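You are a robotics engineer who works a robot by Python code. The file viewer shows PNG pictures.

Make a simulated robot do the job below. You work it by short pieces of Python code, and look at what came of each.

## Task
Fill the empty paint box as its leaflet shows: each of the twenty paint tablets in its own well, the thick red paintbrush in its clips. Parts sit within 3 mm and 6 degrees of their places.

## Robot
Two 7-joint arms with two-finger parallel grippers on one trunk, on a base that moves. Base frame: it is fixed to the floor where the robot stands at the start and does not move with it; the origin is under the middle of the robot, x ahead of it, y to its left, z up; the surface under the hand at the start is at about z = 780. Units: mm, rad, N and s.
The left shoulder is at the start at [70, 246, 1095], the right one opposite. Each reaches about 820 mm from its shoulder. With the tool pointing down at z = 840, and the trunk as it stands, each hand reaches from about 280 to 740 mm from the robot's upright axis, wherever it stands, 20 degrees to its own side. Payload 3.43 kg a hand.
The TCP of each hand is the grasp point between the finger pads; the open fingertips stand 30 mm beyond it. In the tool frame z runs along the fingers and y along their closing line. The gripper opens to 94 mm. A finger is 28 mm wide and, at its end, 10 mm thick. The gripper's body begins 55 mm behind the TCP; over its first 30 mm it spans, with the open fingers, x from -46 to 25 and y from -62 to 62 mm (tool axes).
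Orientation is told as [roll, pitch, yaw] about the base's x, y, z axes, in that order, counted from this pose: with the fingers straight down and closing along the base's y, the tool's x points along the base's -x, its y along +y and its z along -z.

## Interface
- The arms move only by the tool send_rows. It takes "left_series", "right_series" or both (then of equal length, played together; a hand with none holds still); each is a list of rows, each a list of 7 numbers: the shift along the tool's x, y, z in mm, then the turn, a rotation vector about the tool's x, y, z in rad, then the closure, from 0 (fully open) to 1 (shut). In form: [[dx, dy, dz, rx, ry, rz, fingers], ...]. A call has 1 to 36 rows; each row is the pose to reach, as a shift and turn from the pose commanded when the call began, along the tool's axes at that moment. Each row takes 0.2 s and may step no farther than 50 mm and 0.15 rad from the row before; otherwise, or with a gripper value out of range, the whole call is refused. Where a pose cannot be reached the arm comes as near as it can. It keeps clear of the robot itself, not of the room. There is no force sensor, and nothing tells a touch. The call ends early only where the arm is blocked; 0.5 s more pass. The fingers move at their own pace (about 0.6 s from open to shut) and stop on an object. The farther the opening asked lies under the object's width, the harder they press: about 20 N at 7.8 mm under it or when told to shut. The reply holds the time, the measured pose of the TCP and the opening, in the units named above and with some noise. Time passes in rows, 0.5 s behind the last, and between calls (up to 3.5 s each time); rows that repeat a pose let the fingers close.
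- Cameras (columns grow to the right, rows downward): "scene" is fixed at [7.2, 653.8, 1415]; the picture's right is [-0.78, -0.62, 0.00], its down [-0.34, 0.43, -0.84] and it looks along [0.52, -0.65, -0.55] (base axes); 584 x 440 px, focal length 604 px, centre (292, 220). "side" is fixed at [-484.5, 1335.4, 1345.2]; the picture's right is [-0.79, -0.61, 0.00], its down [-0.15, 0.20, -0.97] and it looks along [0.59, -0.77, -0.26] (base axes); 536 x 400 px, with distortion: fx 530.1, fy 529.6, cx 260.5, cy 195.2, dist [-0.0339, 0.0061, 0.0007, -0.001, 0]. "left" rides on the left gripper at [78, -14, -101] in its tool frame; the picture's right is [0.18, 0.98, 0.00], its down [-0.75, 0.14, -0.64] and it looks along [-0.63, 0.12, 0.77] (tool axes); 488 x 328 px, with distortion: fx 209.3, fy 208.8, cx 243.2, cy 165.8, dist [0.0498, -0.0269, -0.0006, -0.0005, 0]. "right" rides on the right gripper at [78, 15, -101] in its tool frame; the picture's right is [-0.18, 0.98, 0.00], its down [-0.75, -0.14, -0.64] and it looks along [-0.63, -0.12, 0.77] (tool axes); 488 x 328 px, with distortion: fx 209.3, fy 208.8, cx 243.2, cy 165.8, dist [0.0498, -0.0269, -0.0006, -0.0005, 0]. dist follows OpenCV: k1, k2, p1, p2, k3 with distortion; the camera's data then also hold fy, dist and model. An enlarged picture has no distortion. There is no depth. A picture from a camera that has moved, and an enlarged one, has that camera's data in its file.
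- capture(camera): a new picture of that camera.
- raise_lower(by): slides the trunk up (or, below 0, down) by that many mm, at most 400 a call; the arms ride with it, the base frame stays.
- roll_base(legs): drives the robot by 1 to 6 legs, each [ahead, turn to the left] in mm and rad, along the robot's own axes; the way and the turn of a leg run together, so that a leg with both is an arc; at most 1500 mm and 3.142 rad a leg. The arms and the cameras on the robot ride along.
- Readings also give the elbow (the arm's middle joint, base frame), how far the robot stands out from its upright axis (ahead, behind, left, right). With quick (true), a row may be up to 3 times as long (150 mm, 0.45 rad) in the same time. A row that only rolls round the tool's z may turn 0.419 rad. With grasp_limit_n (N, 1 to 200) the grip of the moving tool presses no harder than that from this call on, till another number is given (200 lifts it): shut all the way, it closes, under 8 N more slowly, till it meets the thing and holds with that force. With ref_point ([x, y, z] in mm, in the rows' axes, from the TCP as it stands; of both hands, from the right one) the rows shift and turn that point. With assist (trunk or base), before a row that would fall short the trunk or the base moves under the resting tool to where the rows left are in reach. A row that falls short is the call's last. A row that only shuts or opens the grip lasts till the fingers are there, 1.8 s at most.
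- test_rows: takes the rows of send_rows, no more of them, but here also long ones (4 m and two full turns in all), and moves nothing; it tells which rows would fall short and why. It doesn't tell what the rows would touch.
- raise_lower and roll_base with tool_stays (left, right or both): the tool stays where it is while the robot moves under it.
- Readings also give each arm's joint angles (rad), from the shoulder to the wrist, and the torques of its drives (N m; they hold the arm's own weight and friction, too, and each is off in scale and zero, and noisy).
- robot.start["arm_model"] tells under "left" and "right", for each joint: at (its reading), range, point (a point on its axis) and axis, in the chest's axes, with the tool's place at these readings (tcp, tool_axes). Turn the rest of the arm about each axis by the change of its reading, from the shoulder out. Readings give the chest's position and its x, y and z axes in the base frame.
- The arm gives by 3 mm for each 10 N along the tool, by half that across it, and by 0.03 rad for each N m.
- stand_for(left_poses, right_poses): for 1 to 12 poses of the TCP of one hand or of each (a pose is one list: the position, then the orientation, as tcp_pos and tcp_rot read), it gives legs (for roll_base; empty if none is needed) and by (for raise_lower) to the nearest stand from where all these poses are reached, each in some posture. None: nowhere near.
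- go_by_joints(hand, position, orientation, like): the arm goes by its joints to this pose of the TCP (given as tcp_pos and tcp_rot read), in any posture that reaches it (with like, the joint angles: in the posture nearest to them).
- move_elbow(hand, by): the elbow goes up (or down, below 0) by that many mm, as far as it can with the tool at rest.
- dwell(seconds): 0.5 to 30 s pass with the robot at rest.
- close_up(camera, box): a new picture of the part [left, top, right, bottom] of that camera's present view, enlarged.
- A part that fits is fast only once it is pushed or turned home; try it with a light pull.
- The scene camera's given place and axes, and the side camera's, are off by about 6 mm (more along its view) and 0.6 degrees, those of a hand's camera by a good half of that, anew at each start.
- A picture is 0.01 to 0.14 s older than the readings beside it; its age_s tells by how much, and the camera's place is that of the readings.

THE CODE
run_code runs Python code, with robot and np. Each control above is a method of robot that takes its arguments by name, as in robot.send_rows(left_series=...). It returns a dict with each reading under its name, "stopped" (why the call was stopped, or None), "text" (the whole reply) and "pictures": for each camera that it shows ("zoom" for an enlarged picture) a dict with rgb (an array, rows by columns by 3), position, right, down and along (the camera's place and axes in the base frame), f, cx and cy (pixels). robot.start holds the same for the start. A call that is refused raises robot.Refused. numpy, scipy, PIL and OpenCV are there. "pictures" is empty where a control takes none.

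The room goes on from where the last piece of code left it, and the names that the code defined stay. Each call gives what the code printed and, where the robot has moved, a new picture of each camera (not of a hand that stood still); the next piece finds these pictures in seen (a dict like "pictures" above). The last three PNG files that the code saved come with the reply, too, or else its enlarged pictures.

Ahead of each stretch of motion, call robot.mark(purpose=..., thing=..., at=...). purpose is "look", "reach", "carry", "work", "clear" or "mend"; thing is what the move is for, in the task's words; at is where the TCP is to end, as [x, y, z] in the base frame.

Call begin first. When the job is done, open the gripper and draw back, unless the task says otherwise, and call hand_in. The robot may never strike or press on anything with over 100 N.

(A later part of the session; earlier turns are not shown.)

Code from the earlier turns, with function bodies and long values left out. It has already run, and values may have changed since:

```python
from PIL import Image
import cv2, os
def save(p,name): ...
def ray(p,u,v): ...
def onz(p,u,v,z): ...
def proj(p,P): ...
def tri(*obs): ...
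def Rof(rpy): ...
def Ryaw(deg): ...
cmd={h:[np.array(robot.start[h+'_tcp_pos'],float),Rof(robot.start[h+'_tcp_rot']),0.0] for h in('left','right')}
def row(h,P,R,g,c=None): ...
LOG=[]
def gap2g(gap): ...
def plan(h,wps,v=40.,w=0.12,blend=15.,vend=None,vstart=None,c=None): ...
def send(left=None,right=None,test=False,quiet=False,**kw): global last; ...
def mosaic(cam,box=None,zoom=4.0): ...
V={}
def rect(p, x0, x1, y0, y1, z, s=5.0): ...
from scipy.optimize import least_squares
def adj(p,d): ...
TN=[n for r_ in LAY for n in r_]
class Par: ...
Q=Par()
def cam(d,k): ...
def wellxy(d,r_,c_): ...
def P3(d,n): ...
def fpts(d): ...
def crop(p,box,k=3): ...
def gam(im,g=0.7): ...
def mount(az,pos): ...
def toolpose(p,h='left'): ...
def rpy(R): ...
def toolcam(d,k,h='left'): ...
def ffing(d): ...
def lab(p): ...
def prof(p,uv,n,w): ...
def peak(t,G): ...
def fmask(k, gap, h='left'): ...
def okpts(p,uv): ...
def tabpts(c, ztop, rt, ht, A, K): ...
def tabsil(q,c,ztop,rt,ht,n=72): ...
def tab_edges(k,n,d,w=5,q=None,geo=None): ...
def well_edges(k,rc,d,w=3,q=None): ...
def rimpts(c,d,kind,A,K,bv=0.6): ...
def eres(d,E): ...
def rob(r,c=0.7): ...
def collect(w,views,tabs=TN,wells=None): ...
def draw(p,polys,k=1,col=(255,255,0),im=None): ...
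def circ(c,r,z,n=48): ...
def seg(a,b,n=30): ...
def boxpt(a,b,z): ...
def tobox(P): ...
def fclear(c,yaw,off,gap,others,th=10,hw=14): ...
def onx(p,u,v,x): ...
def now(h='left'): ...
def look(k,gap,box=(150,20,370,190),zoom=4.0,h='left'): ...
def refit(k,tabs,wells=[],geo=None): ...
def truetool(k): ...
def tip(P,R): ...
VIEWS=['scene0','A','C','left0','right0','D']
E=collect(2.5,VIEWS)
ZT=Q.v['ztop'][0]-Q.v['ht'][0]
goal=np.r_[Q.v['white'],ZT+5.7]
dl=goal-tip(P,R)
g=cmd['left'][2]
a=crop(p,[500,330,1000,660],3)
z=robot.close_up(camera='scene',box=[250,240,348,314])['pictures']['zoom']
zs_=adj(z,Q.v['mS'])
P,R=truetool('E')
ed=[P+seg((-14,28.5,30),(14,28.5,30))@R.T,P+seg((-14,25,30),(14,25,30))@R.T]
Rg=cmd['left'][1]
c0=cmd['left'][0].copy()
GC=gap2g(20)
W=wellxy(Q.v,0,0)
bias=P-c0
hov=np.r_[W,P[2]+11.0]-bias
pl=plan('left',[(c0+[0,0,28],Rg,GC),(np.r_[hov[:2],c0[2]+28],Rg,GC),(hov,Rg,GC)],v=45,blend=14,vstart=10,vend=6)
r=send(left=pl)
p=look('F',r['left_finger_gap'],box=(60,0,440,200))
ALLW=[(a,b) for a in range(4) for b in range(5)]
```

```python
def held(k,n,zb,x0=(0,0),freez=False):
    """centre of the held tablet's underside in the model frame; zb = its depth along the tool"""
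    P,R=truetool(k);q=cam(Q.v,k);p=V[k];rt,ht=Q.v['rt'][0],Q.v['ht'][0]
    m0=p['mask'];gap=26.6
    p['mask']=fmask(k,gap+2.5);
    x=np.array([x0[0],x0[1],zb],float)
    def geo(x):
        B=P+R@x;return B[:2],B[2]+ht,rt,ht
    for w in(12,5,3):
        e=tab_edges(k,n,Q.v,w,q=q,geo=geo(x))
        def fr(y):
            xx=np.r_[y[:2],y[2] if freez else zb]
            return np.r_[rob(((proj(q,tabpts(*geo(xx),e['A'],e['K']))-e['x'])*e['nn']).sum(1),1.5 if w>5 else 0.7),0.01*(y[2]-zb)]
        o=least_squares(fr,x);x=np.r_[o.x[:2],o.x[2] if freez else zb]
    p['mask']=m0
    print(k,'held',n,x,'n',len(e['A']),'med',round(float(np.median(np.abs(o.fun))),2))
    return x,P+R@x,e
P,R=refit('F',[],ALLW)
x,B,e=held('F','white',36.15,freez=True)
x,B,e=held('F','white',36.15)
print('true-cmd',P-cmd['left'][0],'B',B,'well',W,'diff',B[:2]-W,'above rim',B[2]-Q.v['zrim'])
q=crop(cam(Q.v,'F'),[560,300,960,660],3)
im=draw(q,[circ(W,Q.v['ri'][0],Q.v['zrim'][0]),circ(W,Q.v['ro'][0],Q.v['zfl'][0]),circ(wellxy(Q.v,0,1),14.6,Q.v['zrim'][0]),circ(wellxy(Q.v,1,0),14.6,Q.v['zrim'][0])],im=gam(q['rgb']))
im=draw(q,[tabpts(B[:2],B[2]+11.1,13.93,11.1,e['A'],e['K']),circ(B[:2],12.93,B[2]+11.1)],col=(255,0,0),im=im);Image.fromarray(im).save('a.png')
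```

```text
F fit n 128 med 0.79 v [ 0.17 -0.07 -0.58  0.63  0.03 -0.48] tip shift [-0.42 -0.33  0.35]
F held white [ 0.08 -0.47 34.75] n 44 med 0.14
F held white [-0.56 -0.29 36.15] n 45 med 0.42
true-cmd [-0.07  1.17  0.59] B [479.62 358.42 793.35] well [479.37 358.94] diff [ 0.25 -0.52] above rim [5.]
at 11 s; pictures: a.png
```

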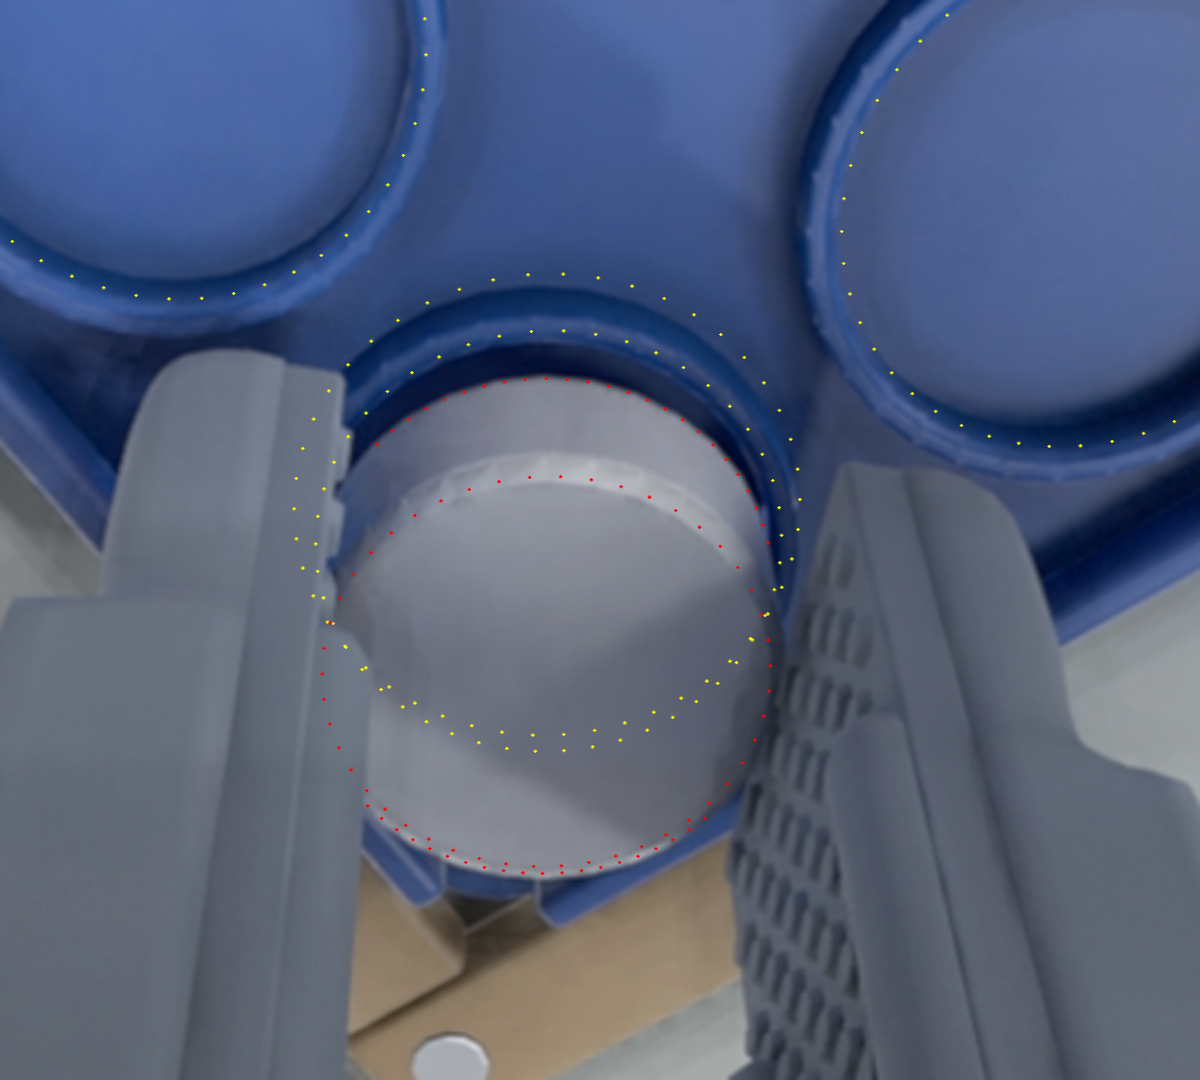

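```python
def modelpts(k,tabs,wells):
    d=Q.v;q=cam(d,k);p=V[k];Xs=[];Ns=[];Ts=[]
    A=np.arange(36)*2*np.pi/36;e=np.c_[np.cos(A),np.sin(A)]
    for rc in wells:
        c=wellxy(d,*rc)
        if (np.r_[c,786]-q['position'])@q['along']<30: continue
        for kind,rk,zk,side,sg in(('ob','ro','zfl',-1,1),('ib','ri','zfl',1,-1),('ot','ro','zrim',1,-1),('it','ri','zrim',-1,1)):
            P=np.c_[c+d[rk]*e,np.full(36,d[zk][0])]-q['position'];K=np.arctan2((e*P[:,:2]).sum(1),-P[:,2]);X=rimpts(c,d,kind,A,K)
            uv=proj(q,X);tg=proj(q,X+0.1*np.c_[-e[:,1],e[:,0],np.zeros(36)])-uv;nn=np.c_[tg[:,1],-tg[:,0]];nn/=np.linalg.norm(nn,axis=1)[:,None]
            nn*=np.sign(((proj(q,X+0.1*np.c_[e,np.zeros(36)])-uv)*nn).sum(1))[:,None]
            ok=okpts(p,uv)&(K*side>0.2);Xs.append(X[ok]);Ns.append(nn[ok]*sg);Ts.append(np.zeros(ok.sum()))
    for n in tabs:
        geo=tgeo(d,n)
        if (np.r_[geo[0],geo[1]]-q['position'])@q['along']<30: continue
        A_,K,uv,nn=tabsil(q,*geo,n=36);ok=okpts(p,uv);Xs.append(tabpts(*geo,A_,K)[ok]);Ns.append(nn[ok]);Ts.append(np.ones(ok.sum()))
    return np.vstack(Xs),np.vstack(Ns),np.concatenate(Ts)
def tgeo(d,n): return (d[n],d['ztop'][0],d['rt'][0],d['ht'][0])
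def coarse(k,tabs,wells,rng=3.5):
    X,N,T=modelpts(k,tabs,wells);q=cam(Q.v,k);L=cv2.GaussianBlur(lab(V[k]),(0,0),1.2)
    gx=cv2.Sobel(L,cv2.CV_32F,1,0)/8;gy=cv2.Sobel(L,cv2.CV_32F,0,1)/8;H,W_=L.shape[:2]
    def sc(t):
        uv=proj(q,X-t);u=np.clip(np.rint(uv[:,0]).astype(int),0,W_-1);v=np.clip(np.rint(uv[:,1]).astype(int),0,H-1)
        g=gx[v,u]*N[:,:1]+gy[v,u]*N[:,1:]
        return np.where(T>0,np.tanh(np.linalg.norm(g*[0.4,1,1],axis=1)/2),np.tanh(g[:,0]/1.0)).mean()
    gs=np.arange(-rng,rng+.01,0.35);best=max(((sc(np.array([a,b,c])),a,b,c) for a in gs for b in gs for c in np.arange(-3,3.01,0.6)))
    Q.v['v'+k][:3]+=np.c_[q['right'],q['down'],q['along']].T@np.array(best[1:])
    return best
def refit(k,tabs,wells=[]):
    Q.add('v'+k,np.zeros(6),[1.2]*3+[2.5]*3)
    b=coarse(k,tabs,wells)
    for w in(4,3,2.5):
        E=[e for e in (tab_edges(k,n,Q.v,w) for n in tabs) if e and len(e['A'])]
        for rc in wells: E+=[e for e in well_edges(k,rc,Q.v,w) if len(e['A'])]
        Q.solve(lambda d:rob(eres(d,E))/1.5,keys=['v'+k],nfev=8)
    r_=eres(Q.v,E);P,R=truetool(k);V[k]['E']=E;V[k]['med']=float(np.median(np.abs(r_)))
    print(k,'score',round(b[0],2),'n',len(r_),'med',round(V[k]['med'],2),'v',Q.v['v'+k],'true-cmd',P-V[k]['cmd'][0])
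    return P,R
P,R=refit('F',[],ALLW)
x,B,e=held('F','white',36.15,freez=True);print(B[:2]-W,B[2]-Q.v['zrim'])
x,B,e=held('F','white',36.15);print(B[:2]-W,B[2]-Q.v['zrim'])
held('E','white',36.15,freez=True);held('D','white',43.5,freez=True)
q=crop(cam(Q.v,'F'),[560,300,960,660],3)
im=draw(q,[circ(W,Q.v['ri'][0],Q.v['zrim'][0]),circ(W,Q.v['ro'][0],Q.v['zfl'][0]),circ(wellxy(Q.v,0,1),14.6,Q.v['zrim'][0]),circ(wellxy(Q.v,1,0),14.6,Q.v['zrim'][0])],im=gam(q['rgb']));Image.fromarray(im).save('a.png')
z=robot.close_up(camera='scene',box=[100,365,198,439])['pictures']['zoom'];save(z,'b.png')
```

```text
F score 0.69 n 242 med 0.63 v [ 0.79 -0.84 -0.12  0.69  0.15 -0.28] true-cmd [-0.77  1.28 -0.26]
F held white [ 0.08 -0.48 34.76] n 44 med 0.15
[-0.77 -0.99] [5.55]
F held white [-0.56 -0.29 36.15] n 45 med 0.43
[-0.46 -0.4 ] [4.16]
E held white [ 0.3   0.79 35.49] n 46 med 0.14
D held white [ 1.16 -1.81 43.39] n 54 med 0.22
at 11 s; pictures: a.png, b.png
```

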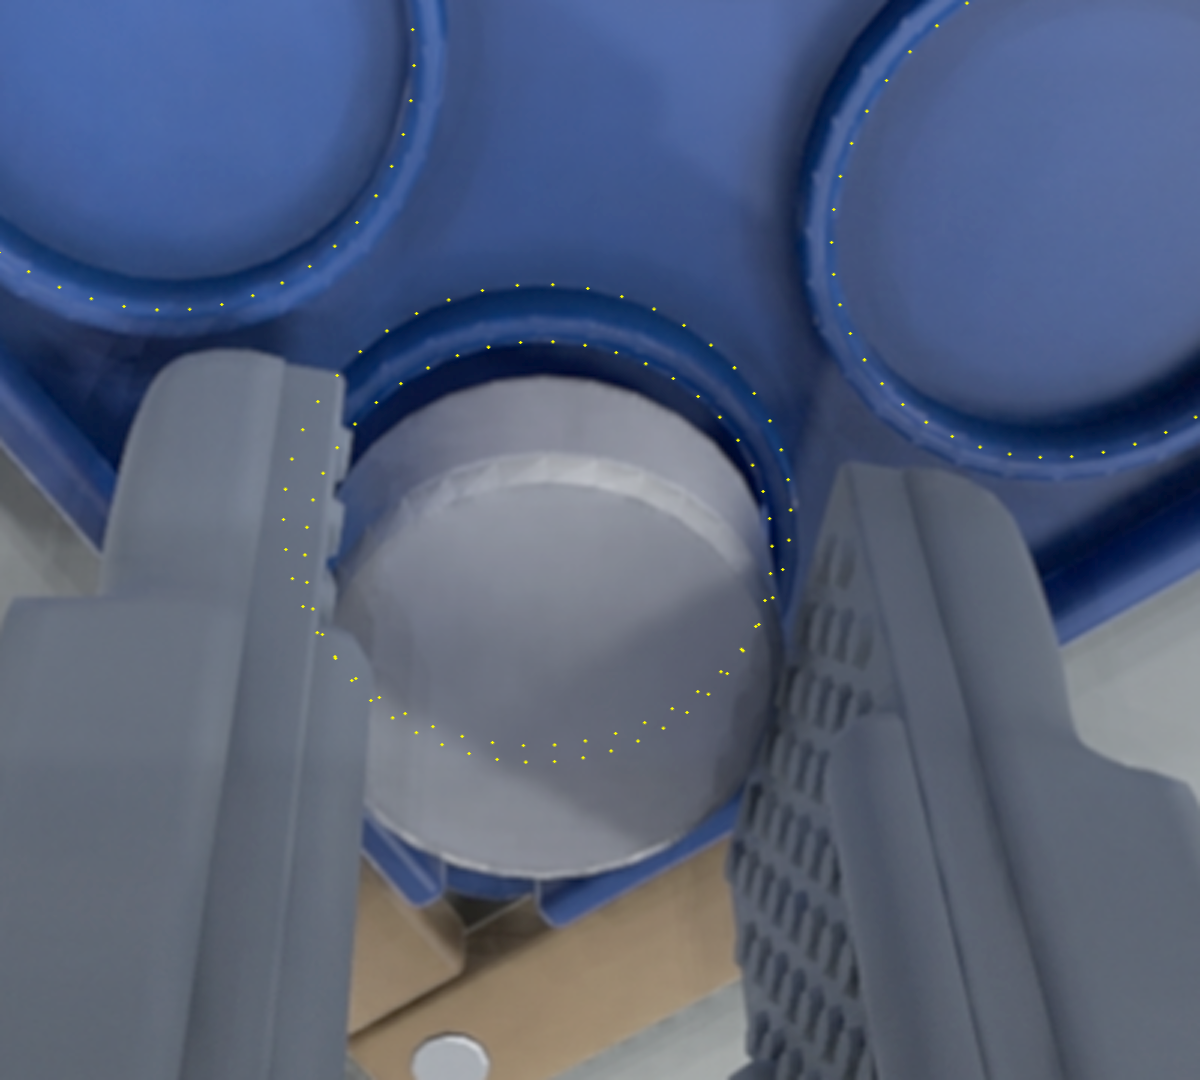

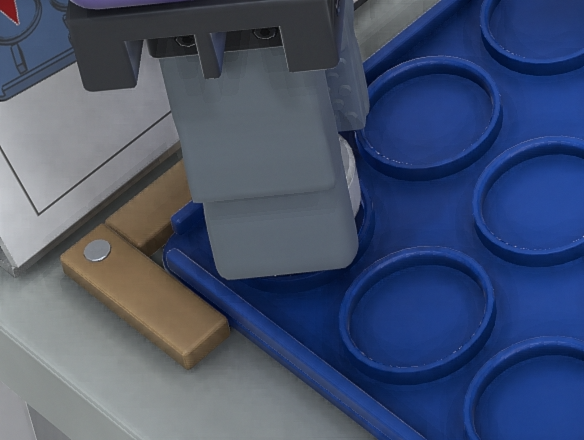

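```python
def bykind(E):
    for kind in('ob','ib','ot','it'):
        Ek=[e for e in E if e.get('kind')==kind]
        if Ek: r_=eres(Q.v,Ek);print('  ',kind,len(r_),np.median(r_).round(2),np.median(np.abs(r_-np.median(r_))).round(2),end=';')
    print()
for k in('F','A','C','scene0'):
    print(k,end='');bykind([e for rc in ALLW for e in well_edges(k,rc,Q.v,3) if len(e['A'])])
for k in('E','F'): Q.sig['v'+k][:]=[0.9]*3+[2.5]*3
for it in range(2):
    E=collect(3,VIEWS+['E'])+[e for rc in ALLW for e in well_edges('F',rc,Q.v,3) if len(e['A'])]
    o=Q.solve(lambda d:np.r_[rob(eres(d,E))/1.5,fpts(d)*0.3,ffing(d)],nfev=8)
for k in ['mL','vF','vE','white','ztop','rt','ht','box','pitch','zrim','zfl','ri','ro']: print(k,Q.v[k],Q.sd[k])
for k in('F','A','C','scene0'):
    print(k,end='');bykind([e for e in E if e['k']==k])
P,R=truetool('E');print('zb',P[2]-(Q.v['ztop']-Q.v['ht']))
x,B,e=held('F','white',P[2]-(Q.v['ztop']-Q.v['ht'])[0]);W=wellxy(Q.v,0,0);print(B[:2]-W,B[2]-Q.v['zrim'])
q=crop(cam(Q.v,'F'),[480,10,1280,480],2);im=gam(q['rgb'])
for e in E:
    if e['k']=='F':
        for u in e['x']: cv2.circle(im,(int((u[0]-480+.5)*2),int((u[1]-10+.5)*2)),2,{'ob':(255,0,0),'ib':(0,255,0),'ot':(255,255,0),'it':(255,255,255)}[e['kind']],-1)
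Image.fromarray(im).save('a.png')
```

```text
F   ob 45 0.56 0.28;   ib 66 0.32 0.29;   ot 109 -0.11 0.64;   it 45 -1.6 0.38;
A   ob 204 0.32 0.17;   ib 284 0.18 0.26;   ot 291 -0.05 0.28;   it 209 -0.84 0.24;
C   ob 117 0.2 0.27;   ib 86 0.16 0.34;   ot 102 -0.41 0.19;   it 103 -0.54 0.39;
scene0   ob 415 0.14 0.14;   ib 469 0.19 0.17;   ot 476 -0.26 0.21;   it 430 -1.25 0.5;
mL [-3.12  2.74  1.42  0.8   1.96  3.28] [0.21 0.29 0.58 1.25 1.31 0.94]
vF [ 0.57 -0.7  -0.08  1.   -0.09 -0.26] [0.51 0.46 0.43 2.04 1.84 1.26]
vE [-0.02  0.68  0.08 -0.9  -0.37 -0.73] [0.42 0.41 0.4  1.37 1.21 1.06]
white [476.4   46.32] [0.47 0.44]
ztop [791.71] [0.67]
rt [13.94] [0.02]
ht [11.14] [0.05]
box [422.76 282.79   1.53] [0.48 0.45 1.37]
pitch [38.01 37.99] [0.02 0.02]
zrim [788.35] [0.68]
zfl [783.75] [0.68]
ri [14.63] [0.03]
ro [16.18] [0.03]
F   ob 45 0.63 0.29;   ib 64 0.36 0.34;   ot 109 -0.29 0.71;   it 46 -1.35 0.37;
A   ob 205 0.33 0.18;   ib 284 0.22 0.28;   ot 291 -0.08 0.27;   it 209 -0.78 0.22;
C   ob 118 0.2 0.27;   ib 86 0.19 0.32;   ot 102 -0.4 0.2;   it 102 -0.47 0.4;
scene0   ob 415 0.17 0.15;   ib 469 0.21 0.19;   ot 473 -0.32 0.2;   it 434 -1.18 0.47;
zb [36.2]
F held white [-0.6  -0.27 36.2 ] n 45 med 0.44
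[-0.47 -0.35] [4.14]
at 11 s; pictures: a.png
```

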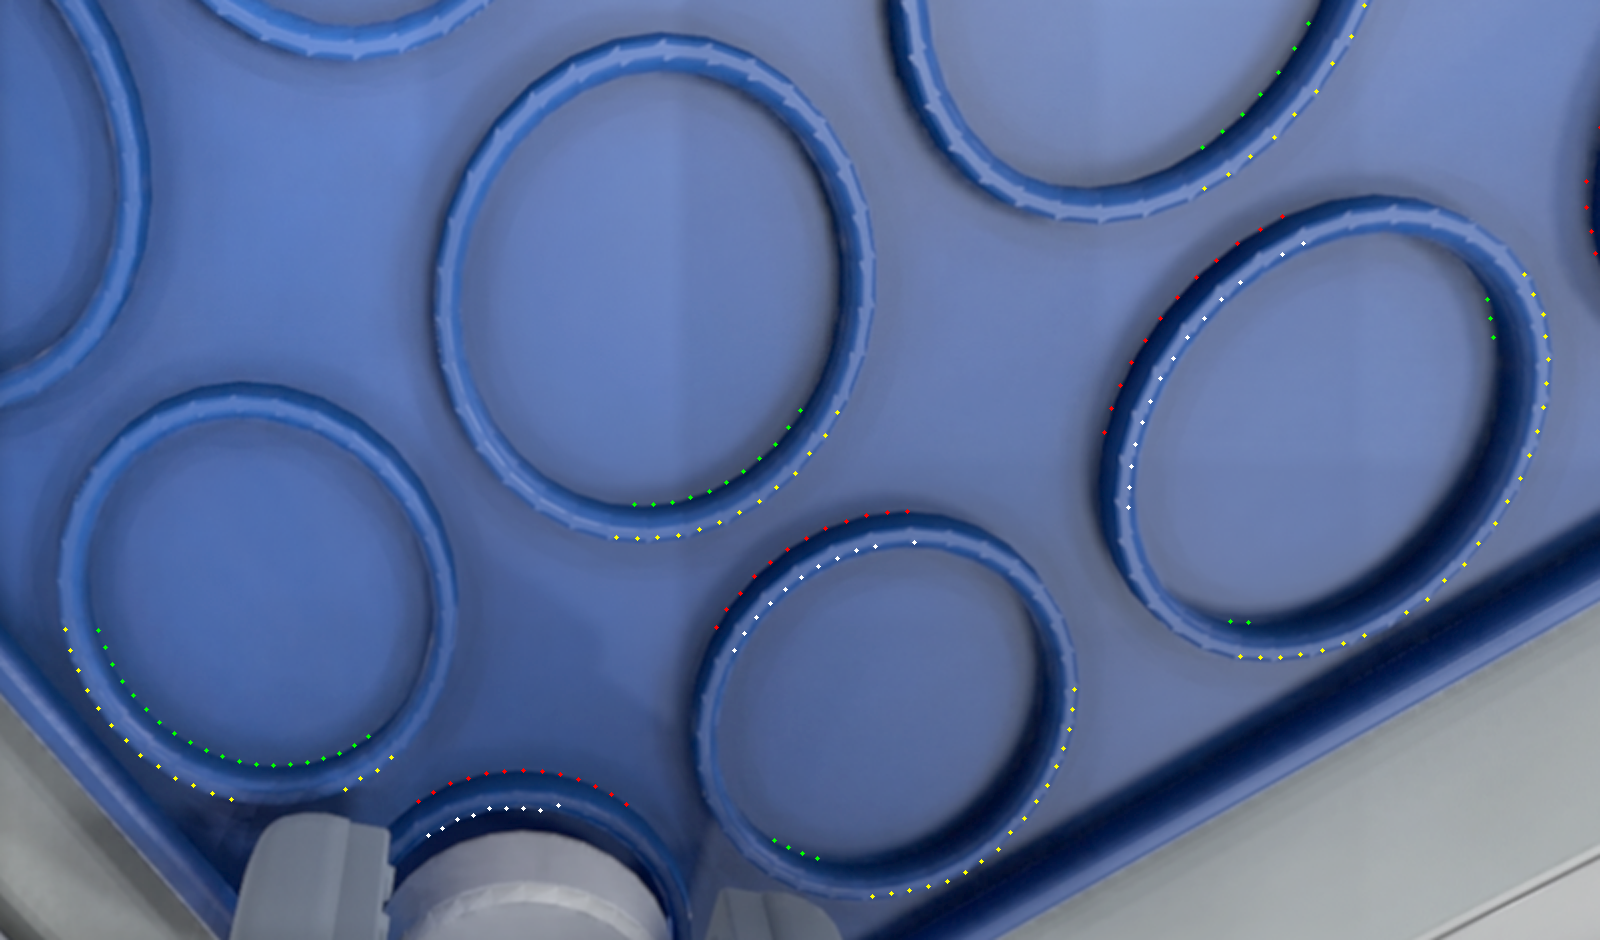

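```python
def well_edges(k,rc,d,w=3,q=None):
    q=q or cam(d,k);p=V[k];c=wellxy(d,*rc);out=[]
    if (np.r_[c,786]-q['position'])@q['along']<30: return out
    A=np.arange(60)*2*np.pi/60;e=np.c_[np.cos(A),np.sin(A)]
    for kind,rk,zk,side,sg in(('ob','ro','zfl',-1,1),('ib','ri','zfl',1,-1)):
        X=np.c_[c+d[rk]*e,np.full(60,d[zk][0])];P=X-q['position'];K=np.arctan2((e*P[:,:2]).sum(1),-P[:,2])
        uv=proj(q,X);tg=proj(q,X+0.1*np.c_[-e[:,1],e[:,0],np.zeros(60)])-uv;nn=np.c_[tg[:,1],-tg[:,0]];nn/=np.linalg.norm(nn,axis=1)[:,None]
        nn*=np.sign(((proj(q,X+0.1*np.c_[e,np.zeros(60)])-uv)*nn).sum(1))[:,None]
        ok=okpts(p,uv)&(K*side>0.06)
        if ok.sum()<5: continue
        t,Pf=prof(p,uv[ok],nn[ok],w);G=sg*np.gradient(Pf[...,0],axis=1);s,b,o2=peak(t,G);o2&=b>0.4
        out.append(dict(k=k,n=rc,kind=kind,A=A[ok][o2],K=K[ok][o2],x=(uv[ok]+s[:,None]*nn[ok])[o2],nn=nn[ok][o2]))
    return out
for it in range(2):
    E=collect(3,VIEWS+['E'])+[e for rc in ALLW for e in well_edges('F',rc,Q.v,3) if len(e['A'])]
    o=Q.solve(lambda d:np.r_[rob(eres(d,E))/1.5,fpts(d)*0.3,ffing(d)],nfev=8)
Q.v['zrim']=Q.v['zfl']+4.6
for k in ['mL','vF','ztop','rt','ht','box','pitch','zfl','ri','ro']: print(k,Q.v[k],Q.sd[k])
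for k in('F','A','C','scene0'):
    print(k,end='');bykind([e for e in E if e['k']==k])
ZT=(Q.v['ztop']-Q.v['ht'])[0];ZF=Q.v['zfl'][0]
P,R=truetool('E');zb=P[2]-ZT
x,B,e=held('F','white',zb);W=wellxy(Q.v,0,0);dl=np.r_[W,ZF]-B;print('dl',dl)
c0=cmd['left'][0].copy()
if np.linalg.norm(dl[:2])<1.5:
    r=send(left=[(c0+dl*[1,1,0.25],Rg,GC),(c0+dl*[1,1,0.6],Rg,GC),(c0+dl,Rg,GC)])
    p=look('G',r['left_finger_gap'],box=(60,0,440,200));P,R=refit('G',[],ALLW)
    x,B,e=held('G','white',zb);print(B-np.r_[W,ZF])
    Image.fromarray(gam(crop(p,[560,300,960,660],3)['rgb'])).save('a.png')
    z=robot.close_up(camera='scene',box=[100,365,198,439])['pictures']['zoom'];save(z,'b.png')
    print(r['left_joint torques'],LOG[-2][0]['left_joint torques'])
```

```text
mL [-3.05  2.53  1.35 -0.6   1.53  3.18] [0.21 0.29 0.58 1.25 1.3  0.94]
vF [ 0.33 -0.95  0.32  0.17 -0.23  0.08] [0.5  0.45 0.42 2.03 1.77 1.26]
ztop [791.79] [0.67]
rt [13.94] [0.02]
ht [11.15] [0.05]
box [422.99 282.88   0.99] [0.47 0.45 1.36]
pitch [38. 38.] [0.02 0.02]
zfl [784.2] [0.67]
ri [14.24] [0.03]
ro [16.4] [0.03]
F   ob 107 -0.02 0.19;   ib 105 -0.06 0.26;
A   ob 419 -0.01 0.11;   ib 379 0.03 0.15;
C   ob 134 0.09 0.23;   ib 97 0.03 0.19;
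scene0   ob 490 0.01 0.11;   ib 493 -0.03 0.1;
F held white [-0.62 -0.27 36.27] n 45 med 0.42
dl [ 0.4   0.41 -7.81]
left 3 rows; cmd [479.74 357.47 821.11] meas [479.8, 357.5, 822.1] [0.004, 0.006, 0.781] gap 26.6 t 11.9
G tool [479.74 358.94 821.56] rpy mrad [ 3.8   6.46 -2.85] err [0.   1.46 0.45]
G score 0.55 n 129 med 0.64 v [ 0.2   0.39 -0.58 -0.4  -1.17  5.6 ] true-cmd [-0.08  1.5   1.18]
G held white [-0.54 -0.49 36.27] n 32 med 0.38
[0.15 0.07 1.81]
[13.39, -6.08, 3.32, -3.88, -0.29, 0.05, 0.01] [13.5, -6.13, 3.1, -3.48, -0.26, 0.05, 0.03]
at 12 s; pictures: scene, left, side, a.png, b.png
```

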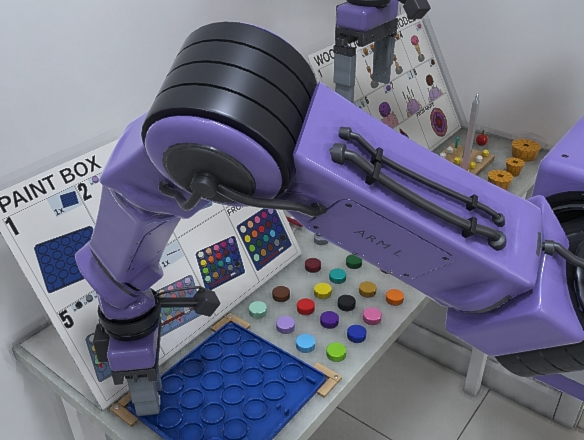

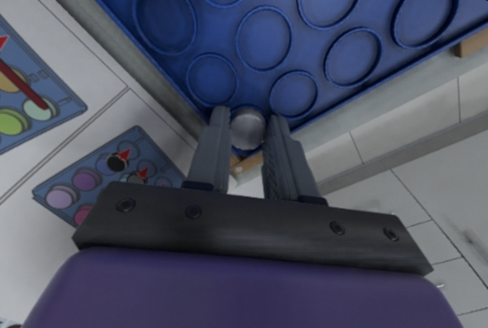

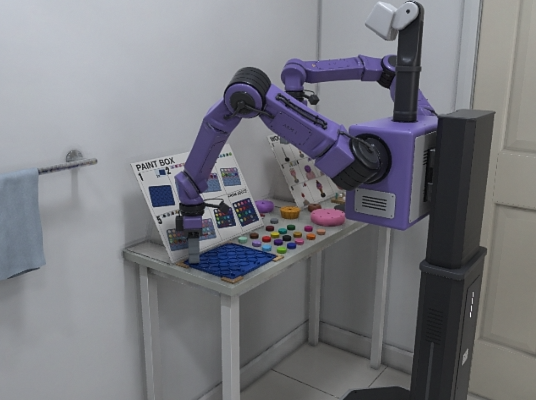

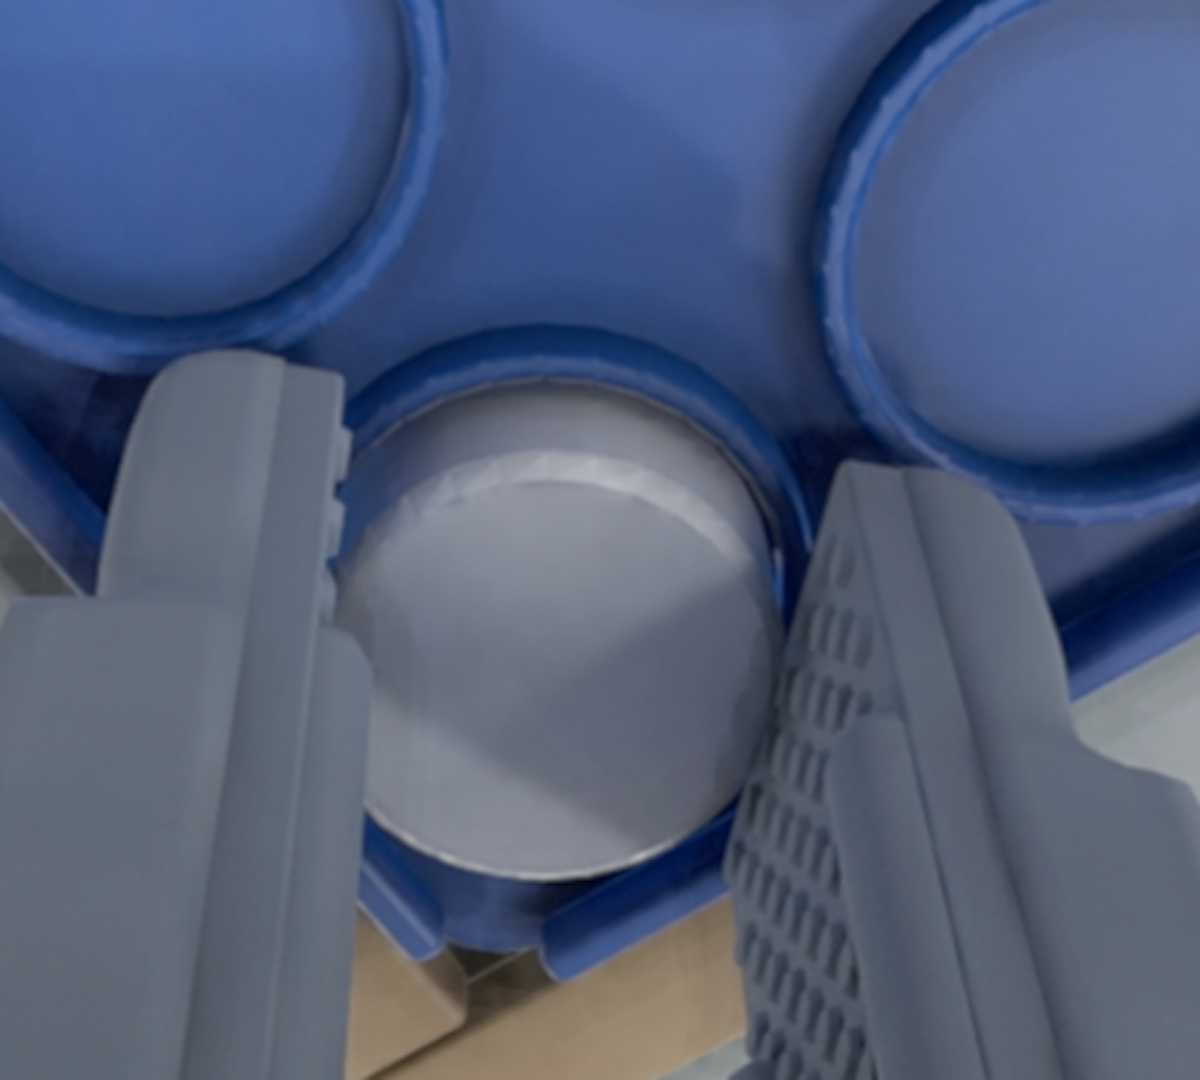

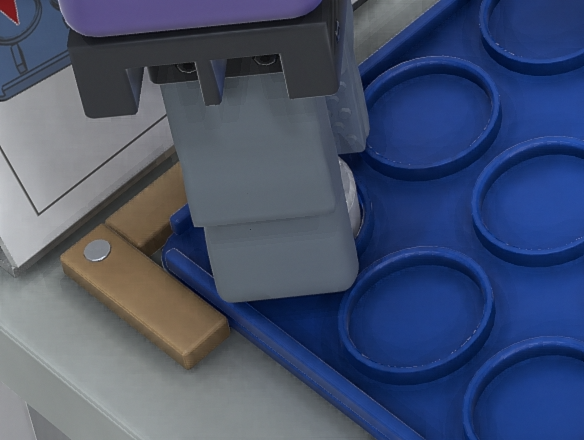

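```python
def modelpts(k,tabs,wells):
    d=Q.v;q=cam(d,k);p=V[k];Xs=[];Ns=[];Ts=[]
    A=np.arange(48)*2*np.pi/48;e=np.c_[np.cos(A),np.sin(A)]
    for rc in wells:
        c=wellxy(d,*rc)
        if (np.r_[c,786]-q['position'])@q['along']<30: continue
        for kind,rk,zk,side,sg in(('ob','ro','zfl',-1,1),('ib','ri','zfl',1,-1)):
            X=np.c_[c+d[rk]*e,np.full(48,d[zk][0])];P=X-q['position'];K=np.arctan2((e*P[:,:2]).sum(1),-P[:,2])
            uv=proj(q,X);tg=proj(q,X+0.1*np.c_[-e[:,1],e[:,0],np.zeros(48)])-uv;nn=np.c_[tg[:,1],-tg[:,0]];nn/=np.linalg.norm(nn,axis=1)[:,None]
            nn*=np.sign(((proj(q,X+0.1*np.c_[e,np.zeros(48)])-uv)*nn).sum(1))[:,None]
            ok=okpts(p,uv)&(K*side>0.06);Xs.append(X[ok]);Ns.append(nn[ok]*sg);Ts.append(np.zeros(ok.sum()))
    for n in tabs:
        geo=tgeo(d,n)
        if (np.r_[geo[0],geo[1]]-q['position'])@q['along']<30: continue
        A_,K,uv,nn=tabsil(q,*geo,n=36);ok=okpts(p,uv);Xs.append(tabpts(*geo,A_,K)[ok]);Ns.append(nn[ok]);Ts.append(np.ones(ok.sum()))
    return np.vstack(Xs),np.vstack(Ns),np.concatenate(Ts)
def refit(k,tabs,wells=[],rs=5.):
    Q.add('v'+k,np.zeros(6),[1.5]*3+[rs]*3)
    b=coarse(k,tabs,wells)
    for w in(6,5,4,3,2.5):
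        E=[e for e in (tab_edges(k,n,Q.v,w) for n in tabs) if e and len(e['A'])]
        for rc in wells: E+=[e for e in well_edges(k,rc,Q.v,w) if len(e['A'])]
        Q.solve(lambda d:rob(eres(d,E),max(0.7,w/3))/1.5,keys=['v'+k],nfev=10)
    r_=eres(Q.v,E);P,R=truetool(k);V[k]['E']=E;V[k]['med']=float(np.median(np.abs(r_)))
    print(k,'score',round(b[0],2),'n',len(r_),'med',round(V[k]['med'],2),'v',Q.v['v'+k],'true-cmd',P-V[k]['cmd'][0])
    return P,R
for k in 'FG':
    P,R=refit(k,[],ALLW);x,B,e=held(k,'white',zb);print(B-np.r_[W,ZF],rpy(R)*1000)
robot.mark(purpose='work',thing='white paint tablet',at=[*map(float,W),820])
c0=cmd['left'][0].copy()
r=send(left=[(c0+[0,0,-2.5],Rg,GC),(c0+[0,0,-4.5],Rg,GC)])
p=look('H',r['left_finger_gap'],box=(60,0,440,200));P,R=refit('H',[],ALLW)
x,B,e=held('H','white',zb);print(B-np.r_[W,ZF],rpy(R)*1000)
Image.fromarray(gam(crop(p,[560,300,960,660],3)['rgb'])).save('a.png')
z=robot.close_up(camera='scene',box=[100,365,198,439])['pictures']['zoom'];save(z,'b.png')
print(r['left_joint torques'],LOG[-2][0]['left_joint torques'])
```

```text
F score 0.77 n 203 med 0.18 v [ 0.09 -1.07  0.2  -0.86  1.34  0.57] true-cmd [-0.23  1.13 -0.54]
F held white [-0.61 -0.28 36.27] n 45 med 0.41
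[-0.43 -0.43  7.91] [  6.5    3.61 782.15]
G score 0.72 n 189 med 0.22 v [-0.09 -0.69  0.21 -2.4   0.8   0.61] true-cmd [-0.09  1.35  0.03]
G held white [-0.53 -0.47 36.27] n 34 med 0.44
[ 0.19 -0.04  0.66] [  5.23   4.28 782.57]
left 2 rows; cmd [479.74 357.47 816.61] meas [479.8, 357.4, 821.6] [0.004, 0.003, 0.781] gap 26.6 t 12.5
H tool [479.88 359.33 820.17] rpy mrad [ 2.71  2.14 -3.7 ] err [0.15 1.86 3.56]
H score 0.73 n 196 med 0.2 v [-0.18 -0.34 -0.75 -1.57  0.68  0.62] true-cmd [-0.11  1.32  4.04]
H held white [-0.72 -0.3  36.27] n 43 med 0.74
[0.33 0.24 0.18] [  3.9    0.76 781.66]
[9.95, -5.34, 2.65, -2.63, -0.16, 0.32, -0.04] [13.39, -6.08, 3.32, -3.88, -0.29, 0.05, 0.01]
at 12 s; pictures: scene, side, a.png, b.png
```

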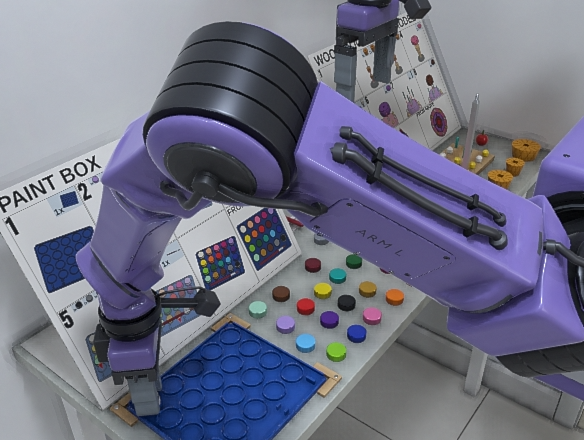

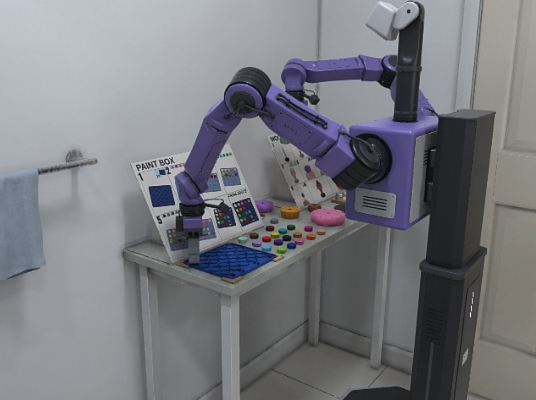

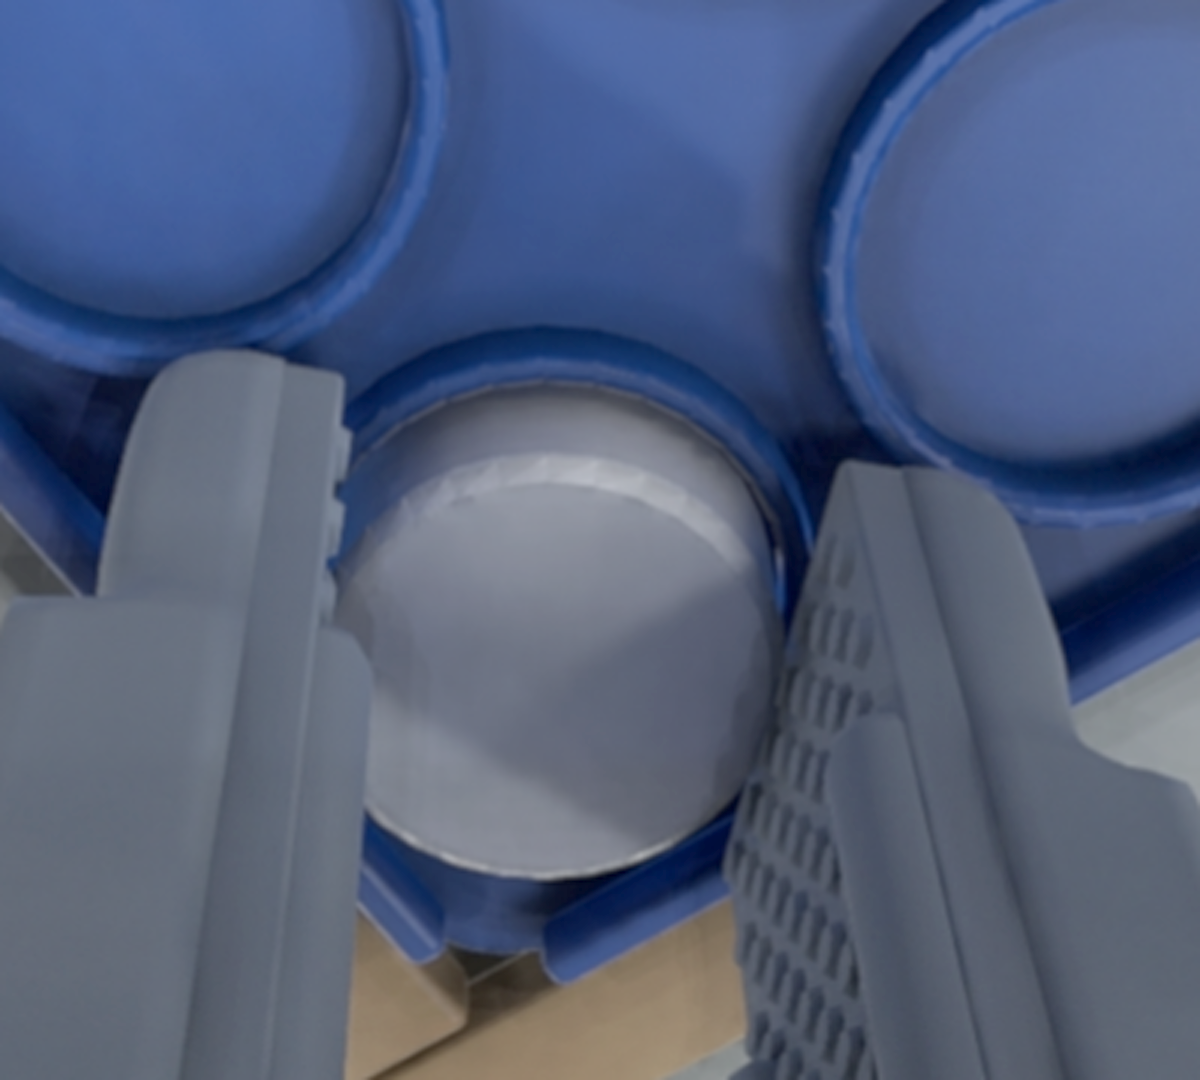

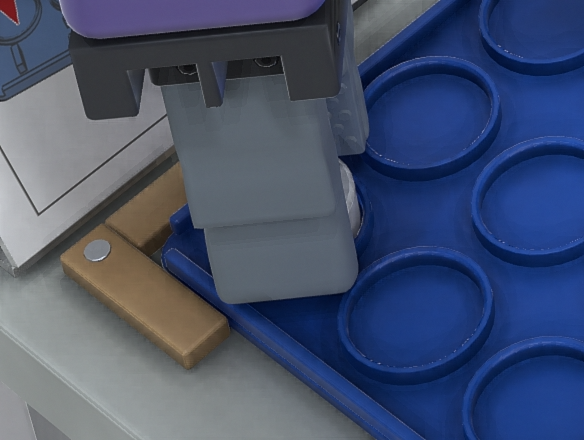

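```python
zH=z
c0=cmd['left'][0].copy()
r=send(left=[(c0+[0,0,4],Rg,GC),(c0+[0,0,7],Rg,GC)])
p=look('I',r['left_finger_gap'],box=(60,0,440,200));P,R=refit('I',[],ALLW,rs=12)
x,B,e=held('I','white',zb);print(B-np.r_[W,ZF],rpy(R)*1000)
Image.fromarray(gam(crop(p,[560,300,960,660],3)['rgb'])).save('a.png')
z=robot.close_up(camera='scene',box=[100,365,198,439])['pictures']['zoom'];Image.fromarray(np.hstack([zH['rgb'],z['rgb']])).save('b.png')
print(r['left_joint torques'],LOG[-2][0]['left_joint torques'])
```

```text
left 2 rows; cmd [479.74 357.47 823.61] meas [478.2, 358.9, 824.3] [0.004, 0.005, 0.781] gap 26.6 t 13.4
I tool [479.24 359.37 824.27] rpy mrad [ 3.69  5.02 -4.27] err [-0.5   1.9   0.66]
I score 0.73 n 200 med 0.22 v [-0.09 -1.15  0.26 -1.47 -0.4   0.56] true-cmd [-0.7   1.35 -0.17]
I held white [-0.68 -0.28 36.27] n 45 med 0.45
[-0.39  0.19  2.97] [  4.02   3.59 780.44]
[13.05, -5.41, 3.56, -3.96, -0.17, -0.05, -0.04] [9.95, -5.34, 2.65, -2.63, -0.16, 0.32, -0.04]
at 13 s; pictures: scene, side, a.png, b.png
```

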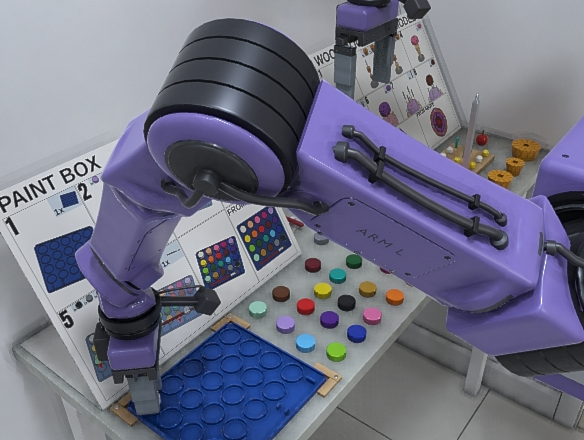

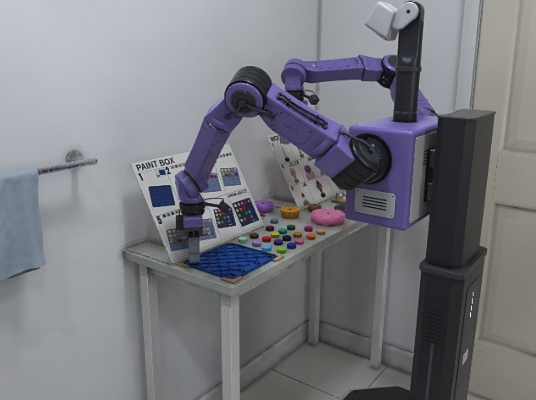

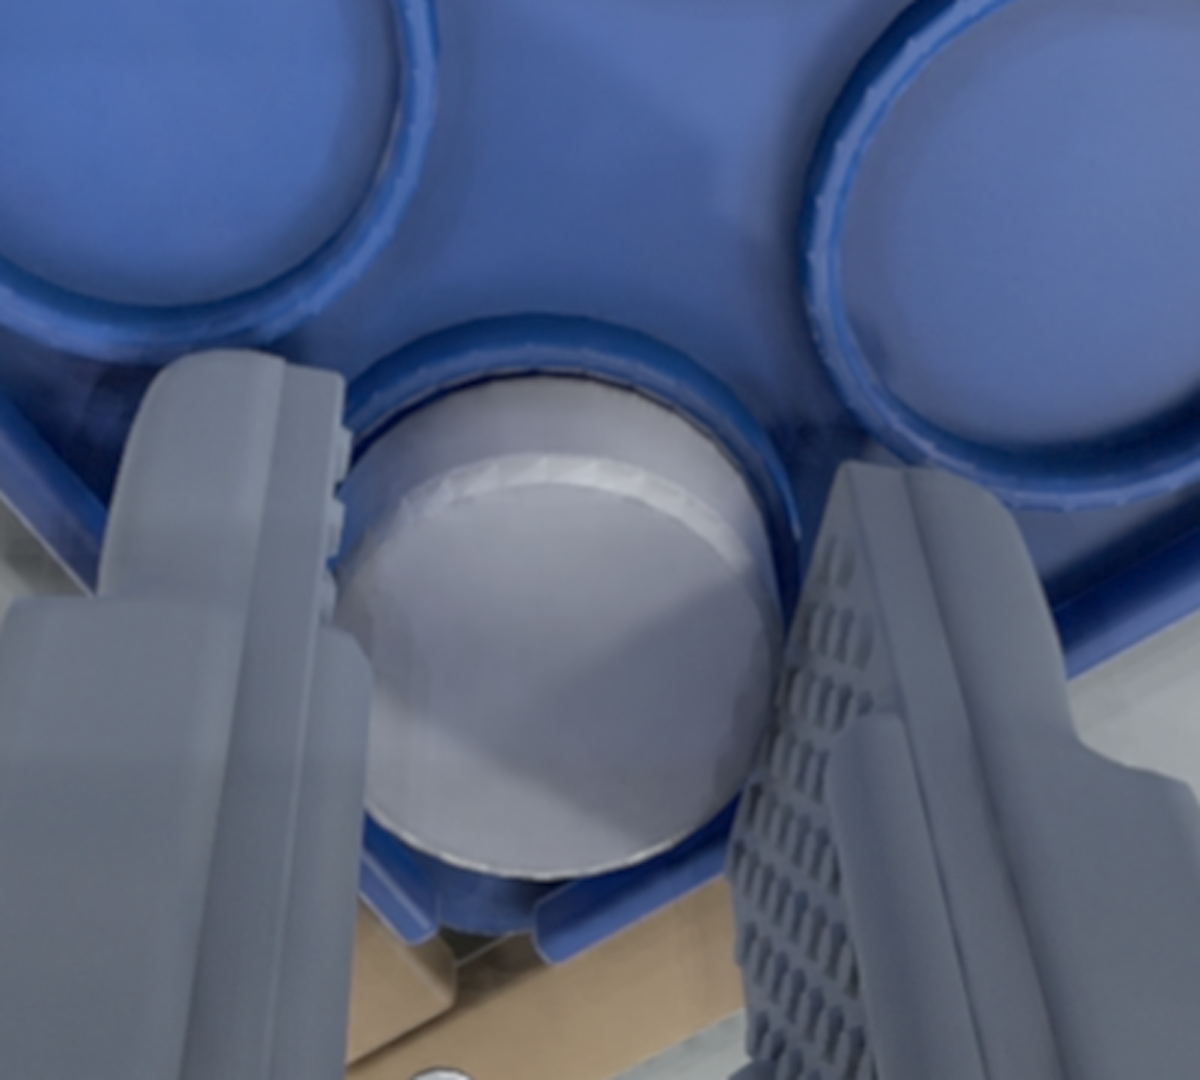

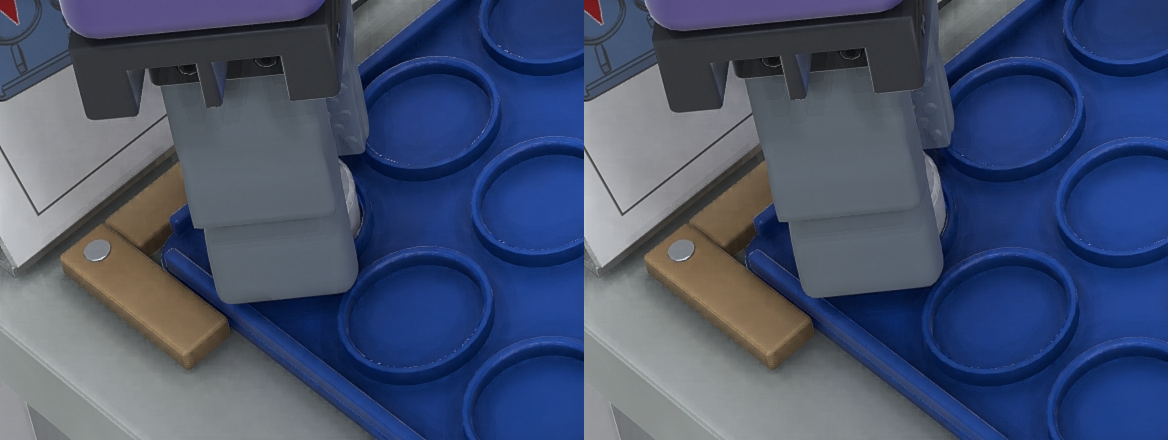

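```python
robot.mark(purpose='work',thing='white paint tablet',at=[*map(float,W),820])
c0=cmd['left'][0].copy();cs=np.r_[c0[0]+0.2,c0[1],820.6]
r=send(left=[(cs+[0,0,7],Rg,GC),(cs+[0,0,7],Rg,GC),(cs+[0,0,2],Rg,GC),(cs+[0,0,-3],Rg,GC),(cs+[0,0,-9],Rg,GC)])
p=look('J',r['left_finger_gap'],box=(60,0,440,200));P,R=refit('J',[],ALLW,rs=12)
x,B,e=held('J','white',zb);print(B-np.r_[W,ZF],rpy(R)*1000);print(r['left_joint torques'])
zJ=robot.close_up(camera='scene',box=[100,365,198,439])['pictures']['zoom']
r=send(left=[(cs+[0,0,-2],Rg,GC),(cs+[0,0,2],Rg,GC)])
p=look('K',r['left_finger_gap'],box=(60,0,440,200));P,R=refit('K',[],ALLW,rs=12)
x,B,e=held('K','white',zb);print(B-np.r_[W,ZF],rpy(R)*1000);print(r['left_joint torques'])
Image.fromarray(gam(np.hstack([crop(V[k],[600,370,900,630],3)['rgb'] for k in 'JK']))).save('a.png')
z=robot.close_up(camera='scene',box=[100,365,198,439])['pictures']['zoom'];Image.fromarray(np.hstack([zJ['rgb'],z['rgb']])).save('b.png')
```

```text
left 5 rows; cmd [479.94 357.47 811.6 ] meas [479.0, 357.7, 818.9] [0.003, -0.001, 0.783] gap 26.7 t 14.7
J tool [479.54 358.37 818.2 ] rpy mrad [ 3.12 -0.74 -3.46] err [-0.39  0.9   6.6 ]
J score 0.71 n 188 med 0.31 v [-0.66  0.48 -0.74 -1.73  5.84  3.64] true-cmd [-0.44  1.01  7.63]
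J held white [-1.48  0.03 36.27] n 24 med 0.48
[ 0.38  0.91 -1.23] [ 10.13  -1.2  782.9 ]
[7.01, -4.8, 1.98, -1.46, -0.09, 0.62, -0.03]
left 2 rows; cmd [479.94 357.47 822.6 ] meas [479.5, 358.1, 821.9] [0.002, 0.006, 0.785] gap 26.6 t 15.5
K tool [480.3  359.13 822.93] rpy mrad [ 3.03  4.05 -3.36] err [0.36 1.66 0.33]
K score 0.72 n 186 med 0.25 v [ 0.36 -1.56  0.16 -0.27  0.09  0.9 ] true-cmd [-0.55  1.   -0.77]
K held white [-1.38  0.02 36.27] n 26 med 0.2
[0.25 0.52 1.36] [  3.72   3.9  781.41]
[13.76, -5.65, 3.2, -3.68, -0.22, -0.01, -0.01]
at 15 s; pictures: scene, side, a.png, b.png
```

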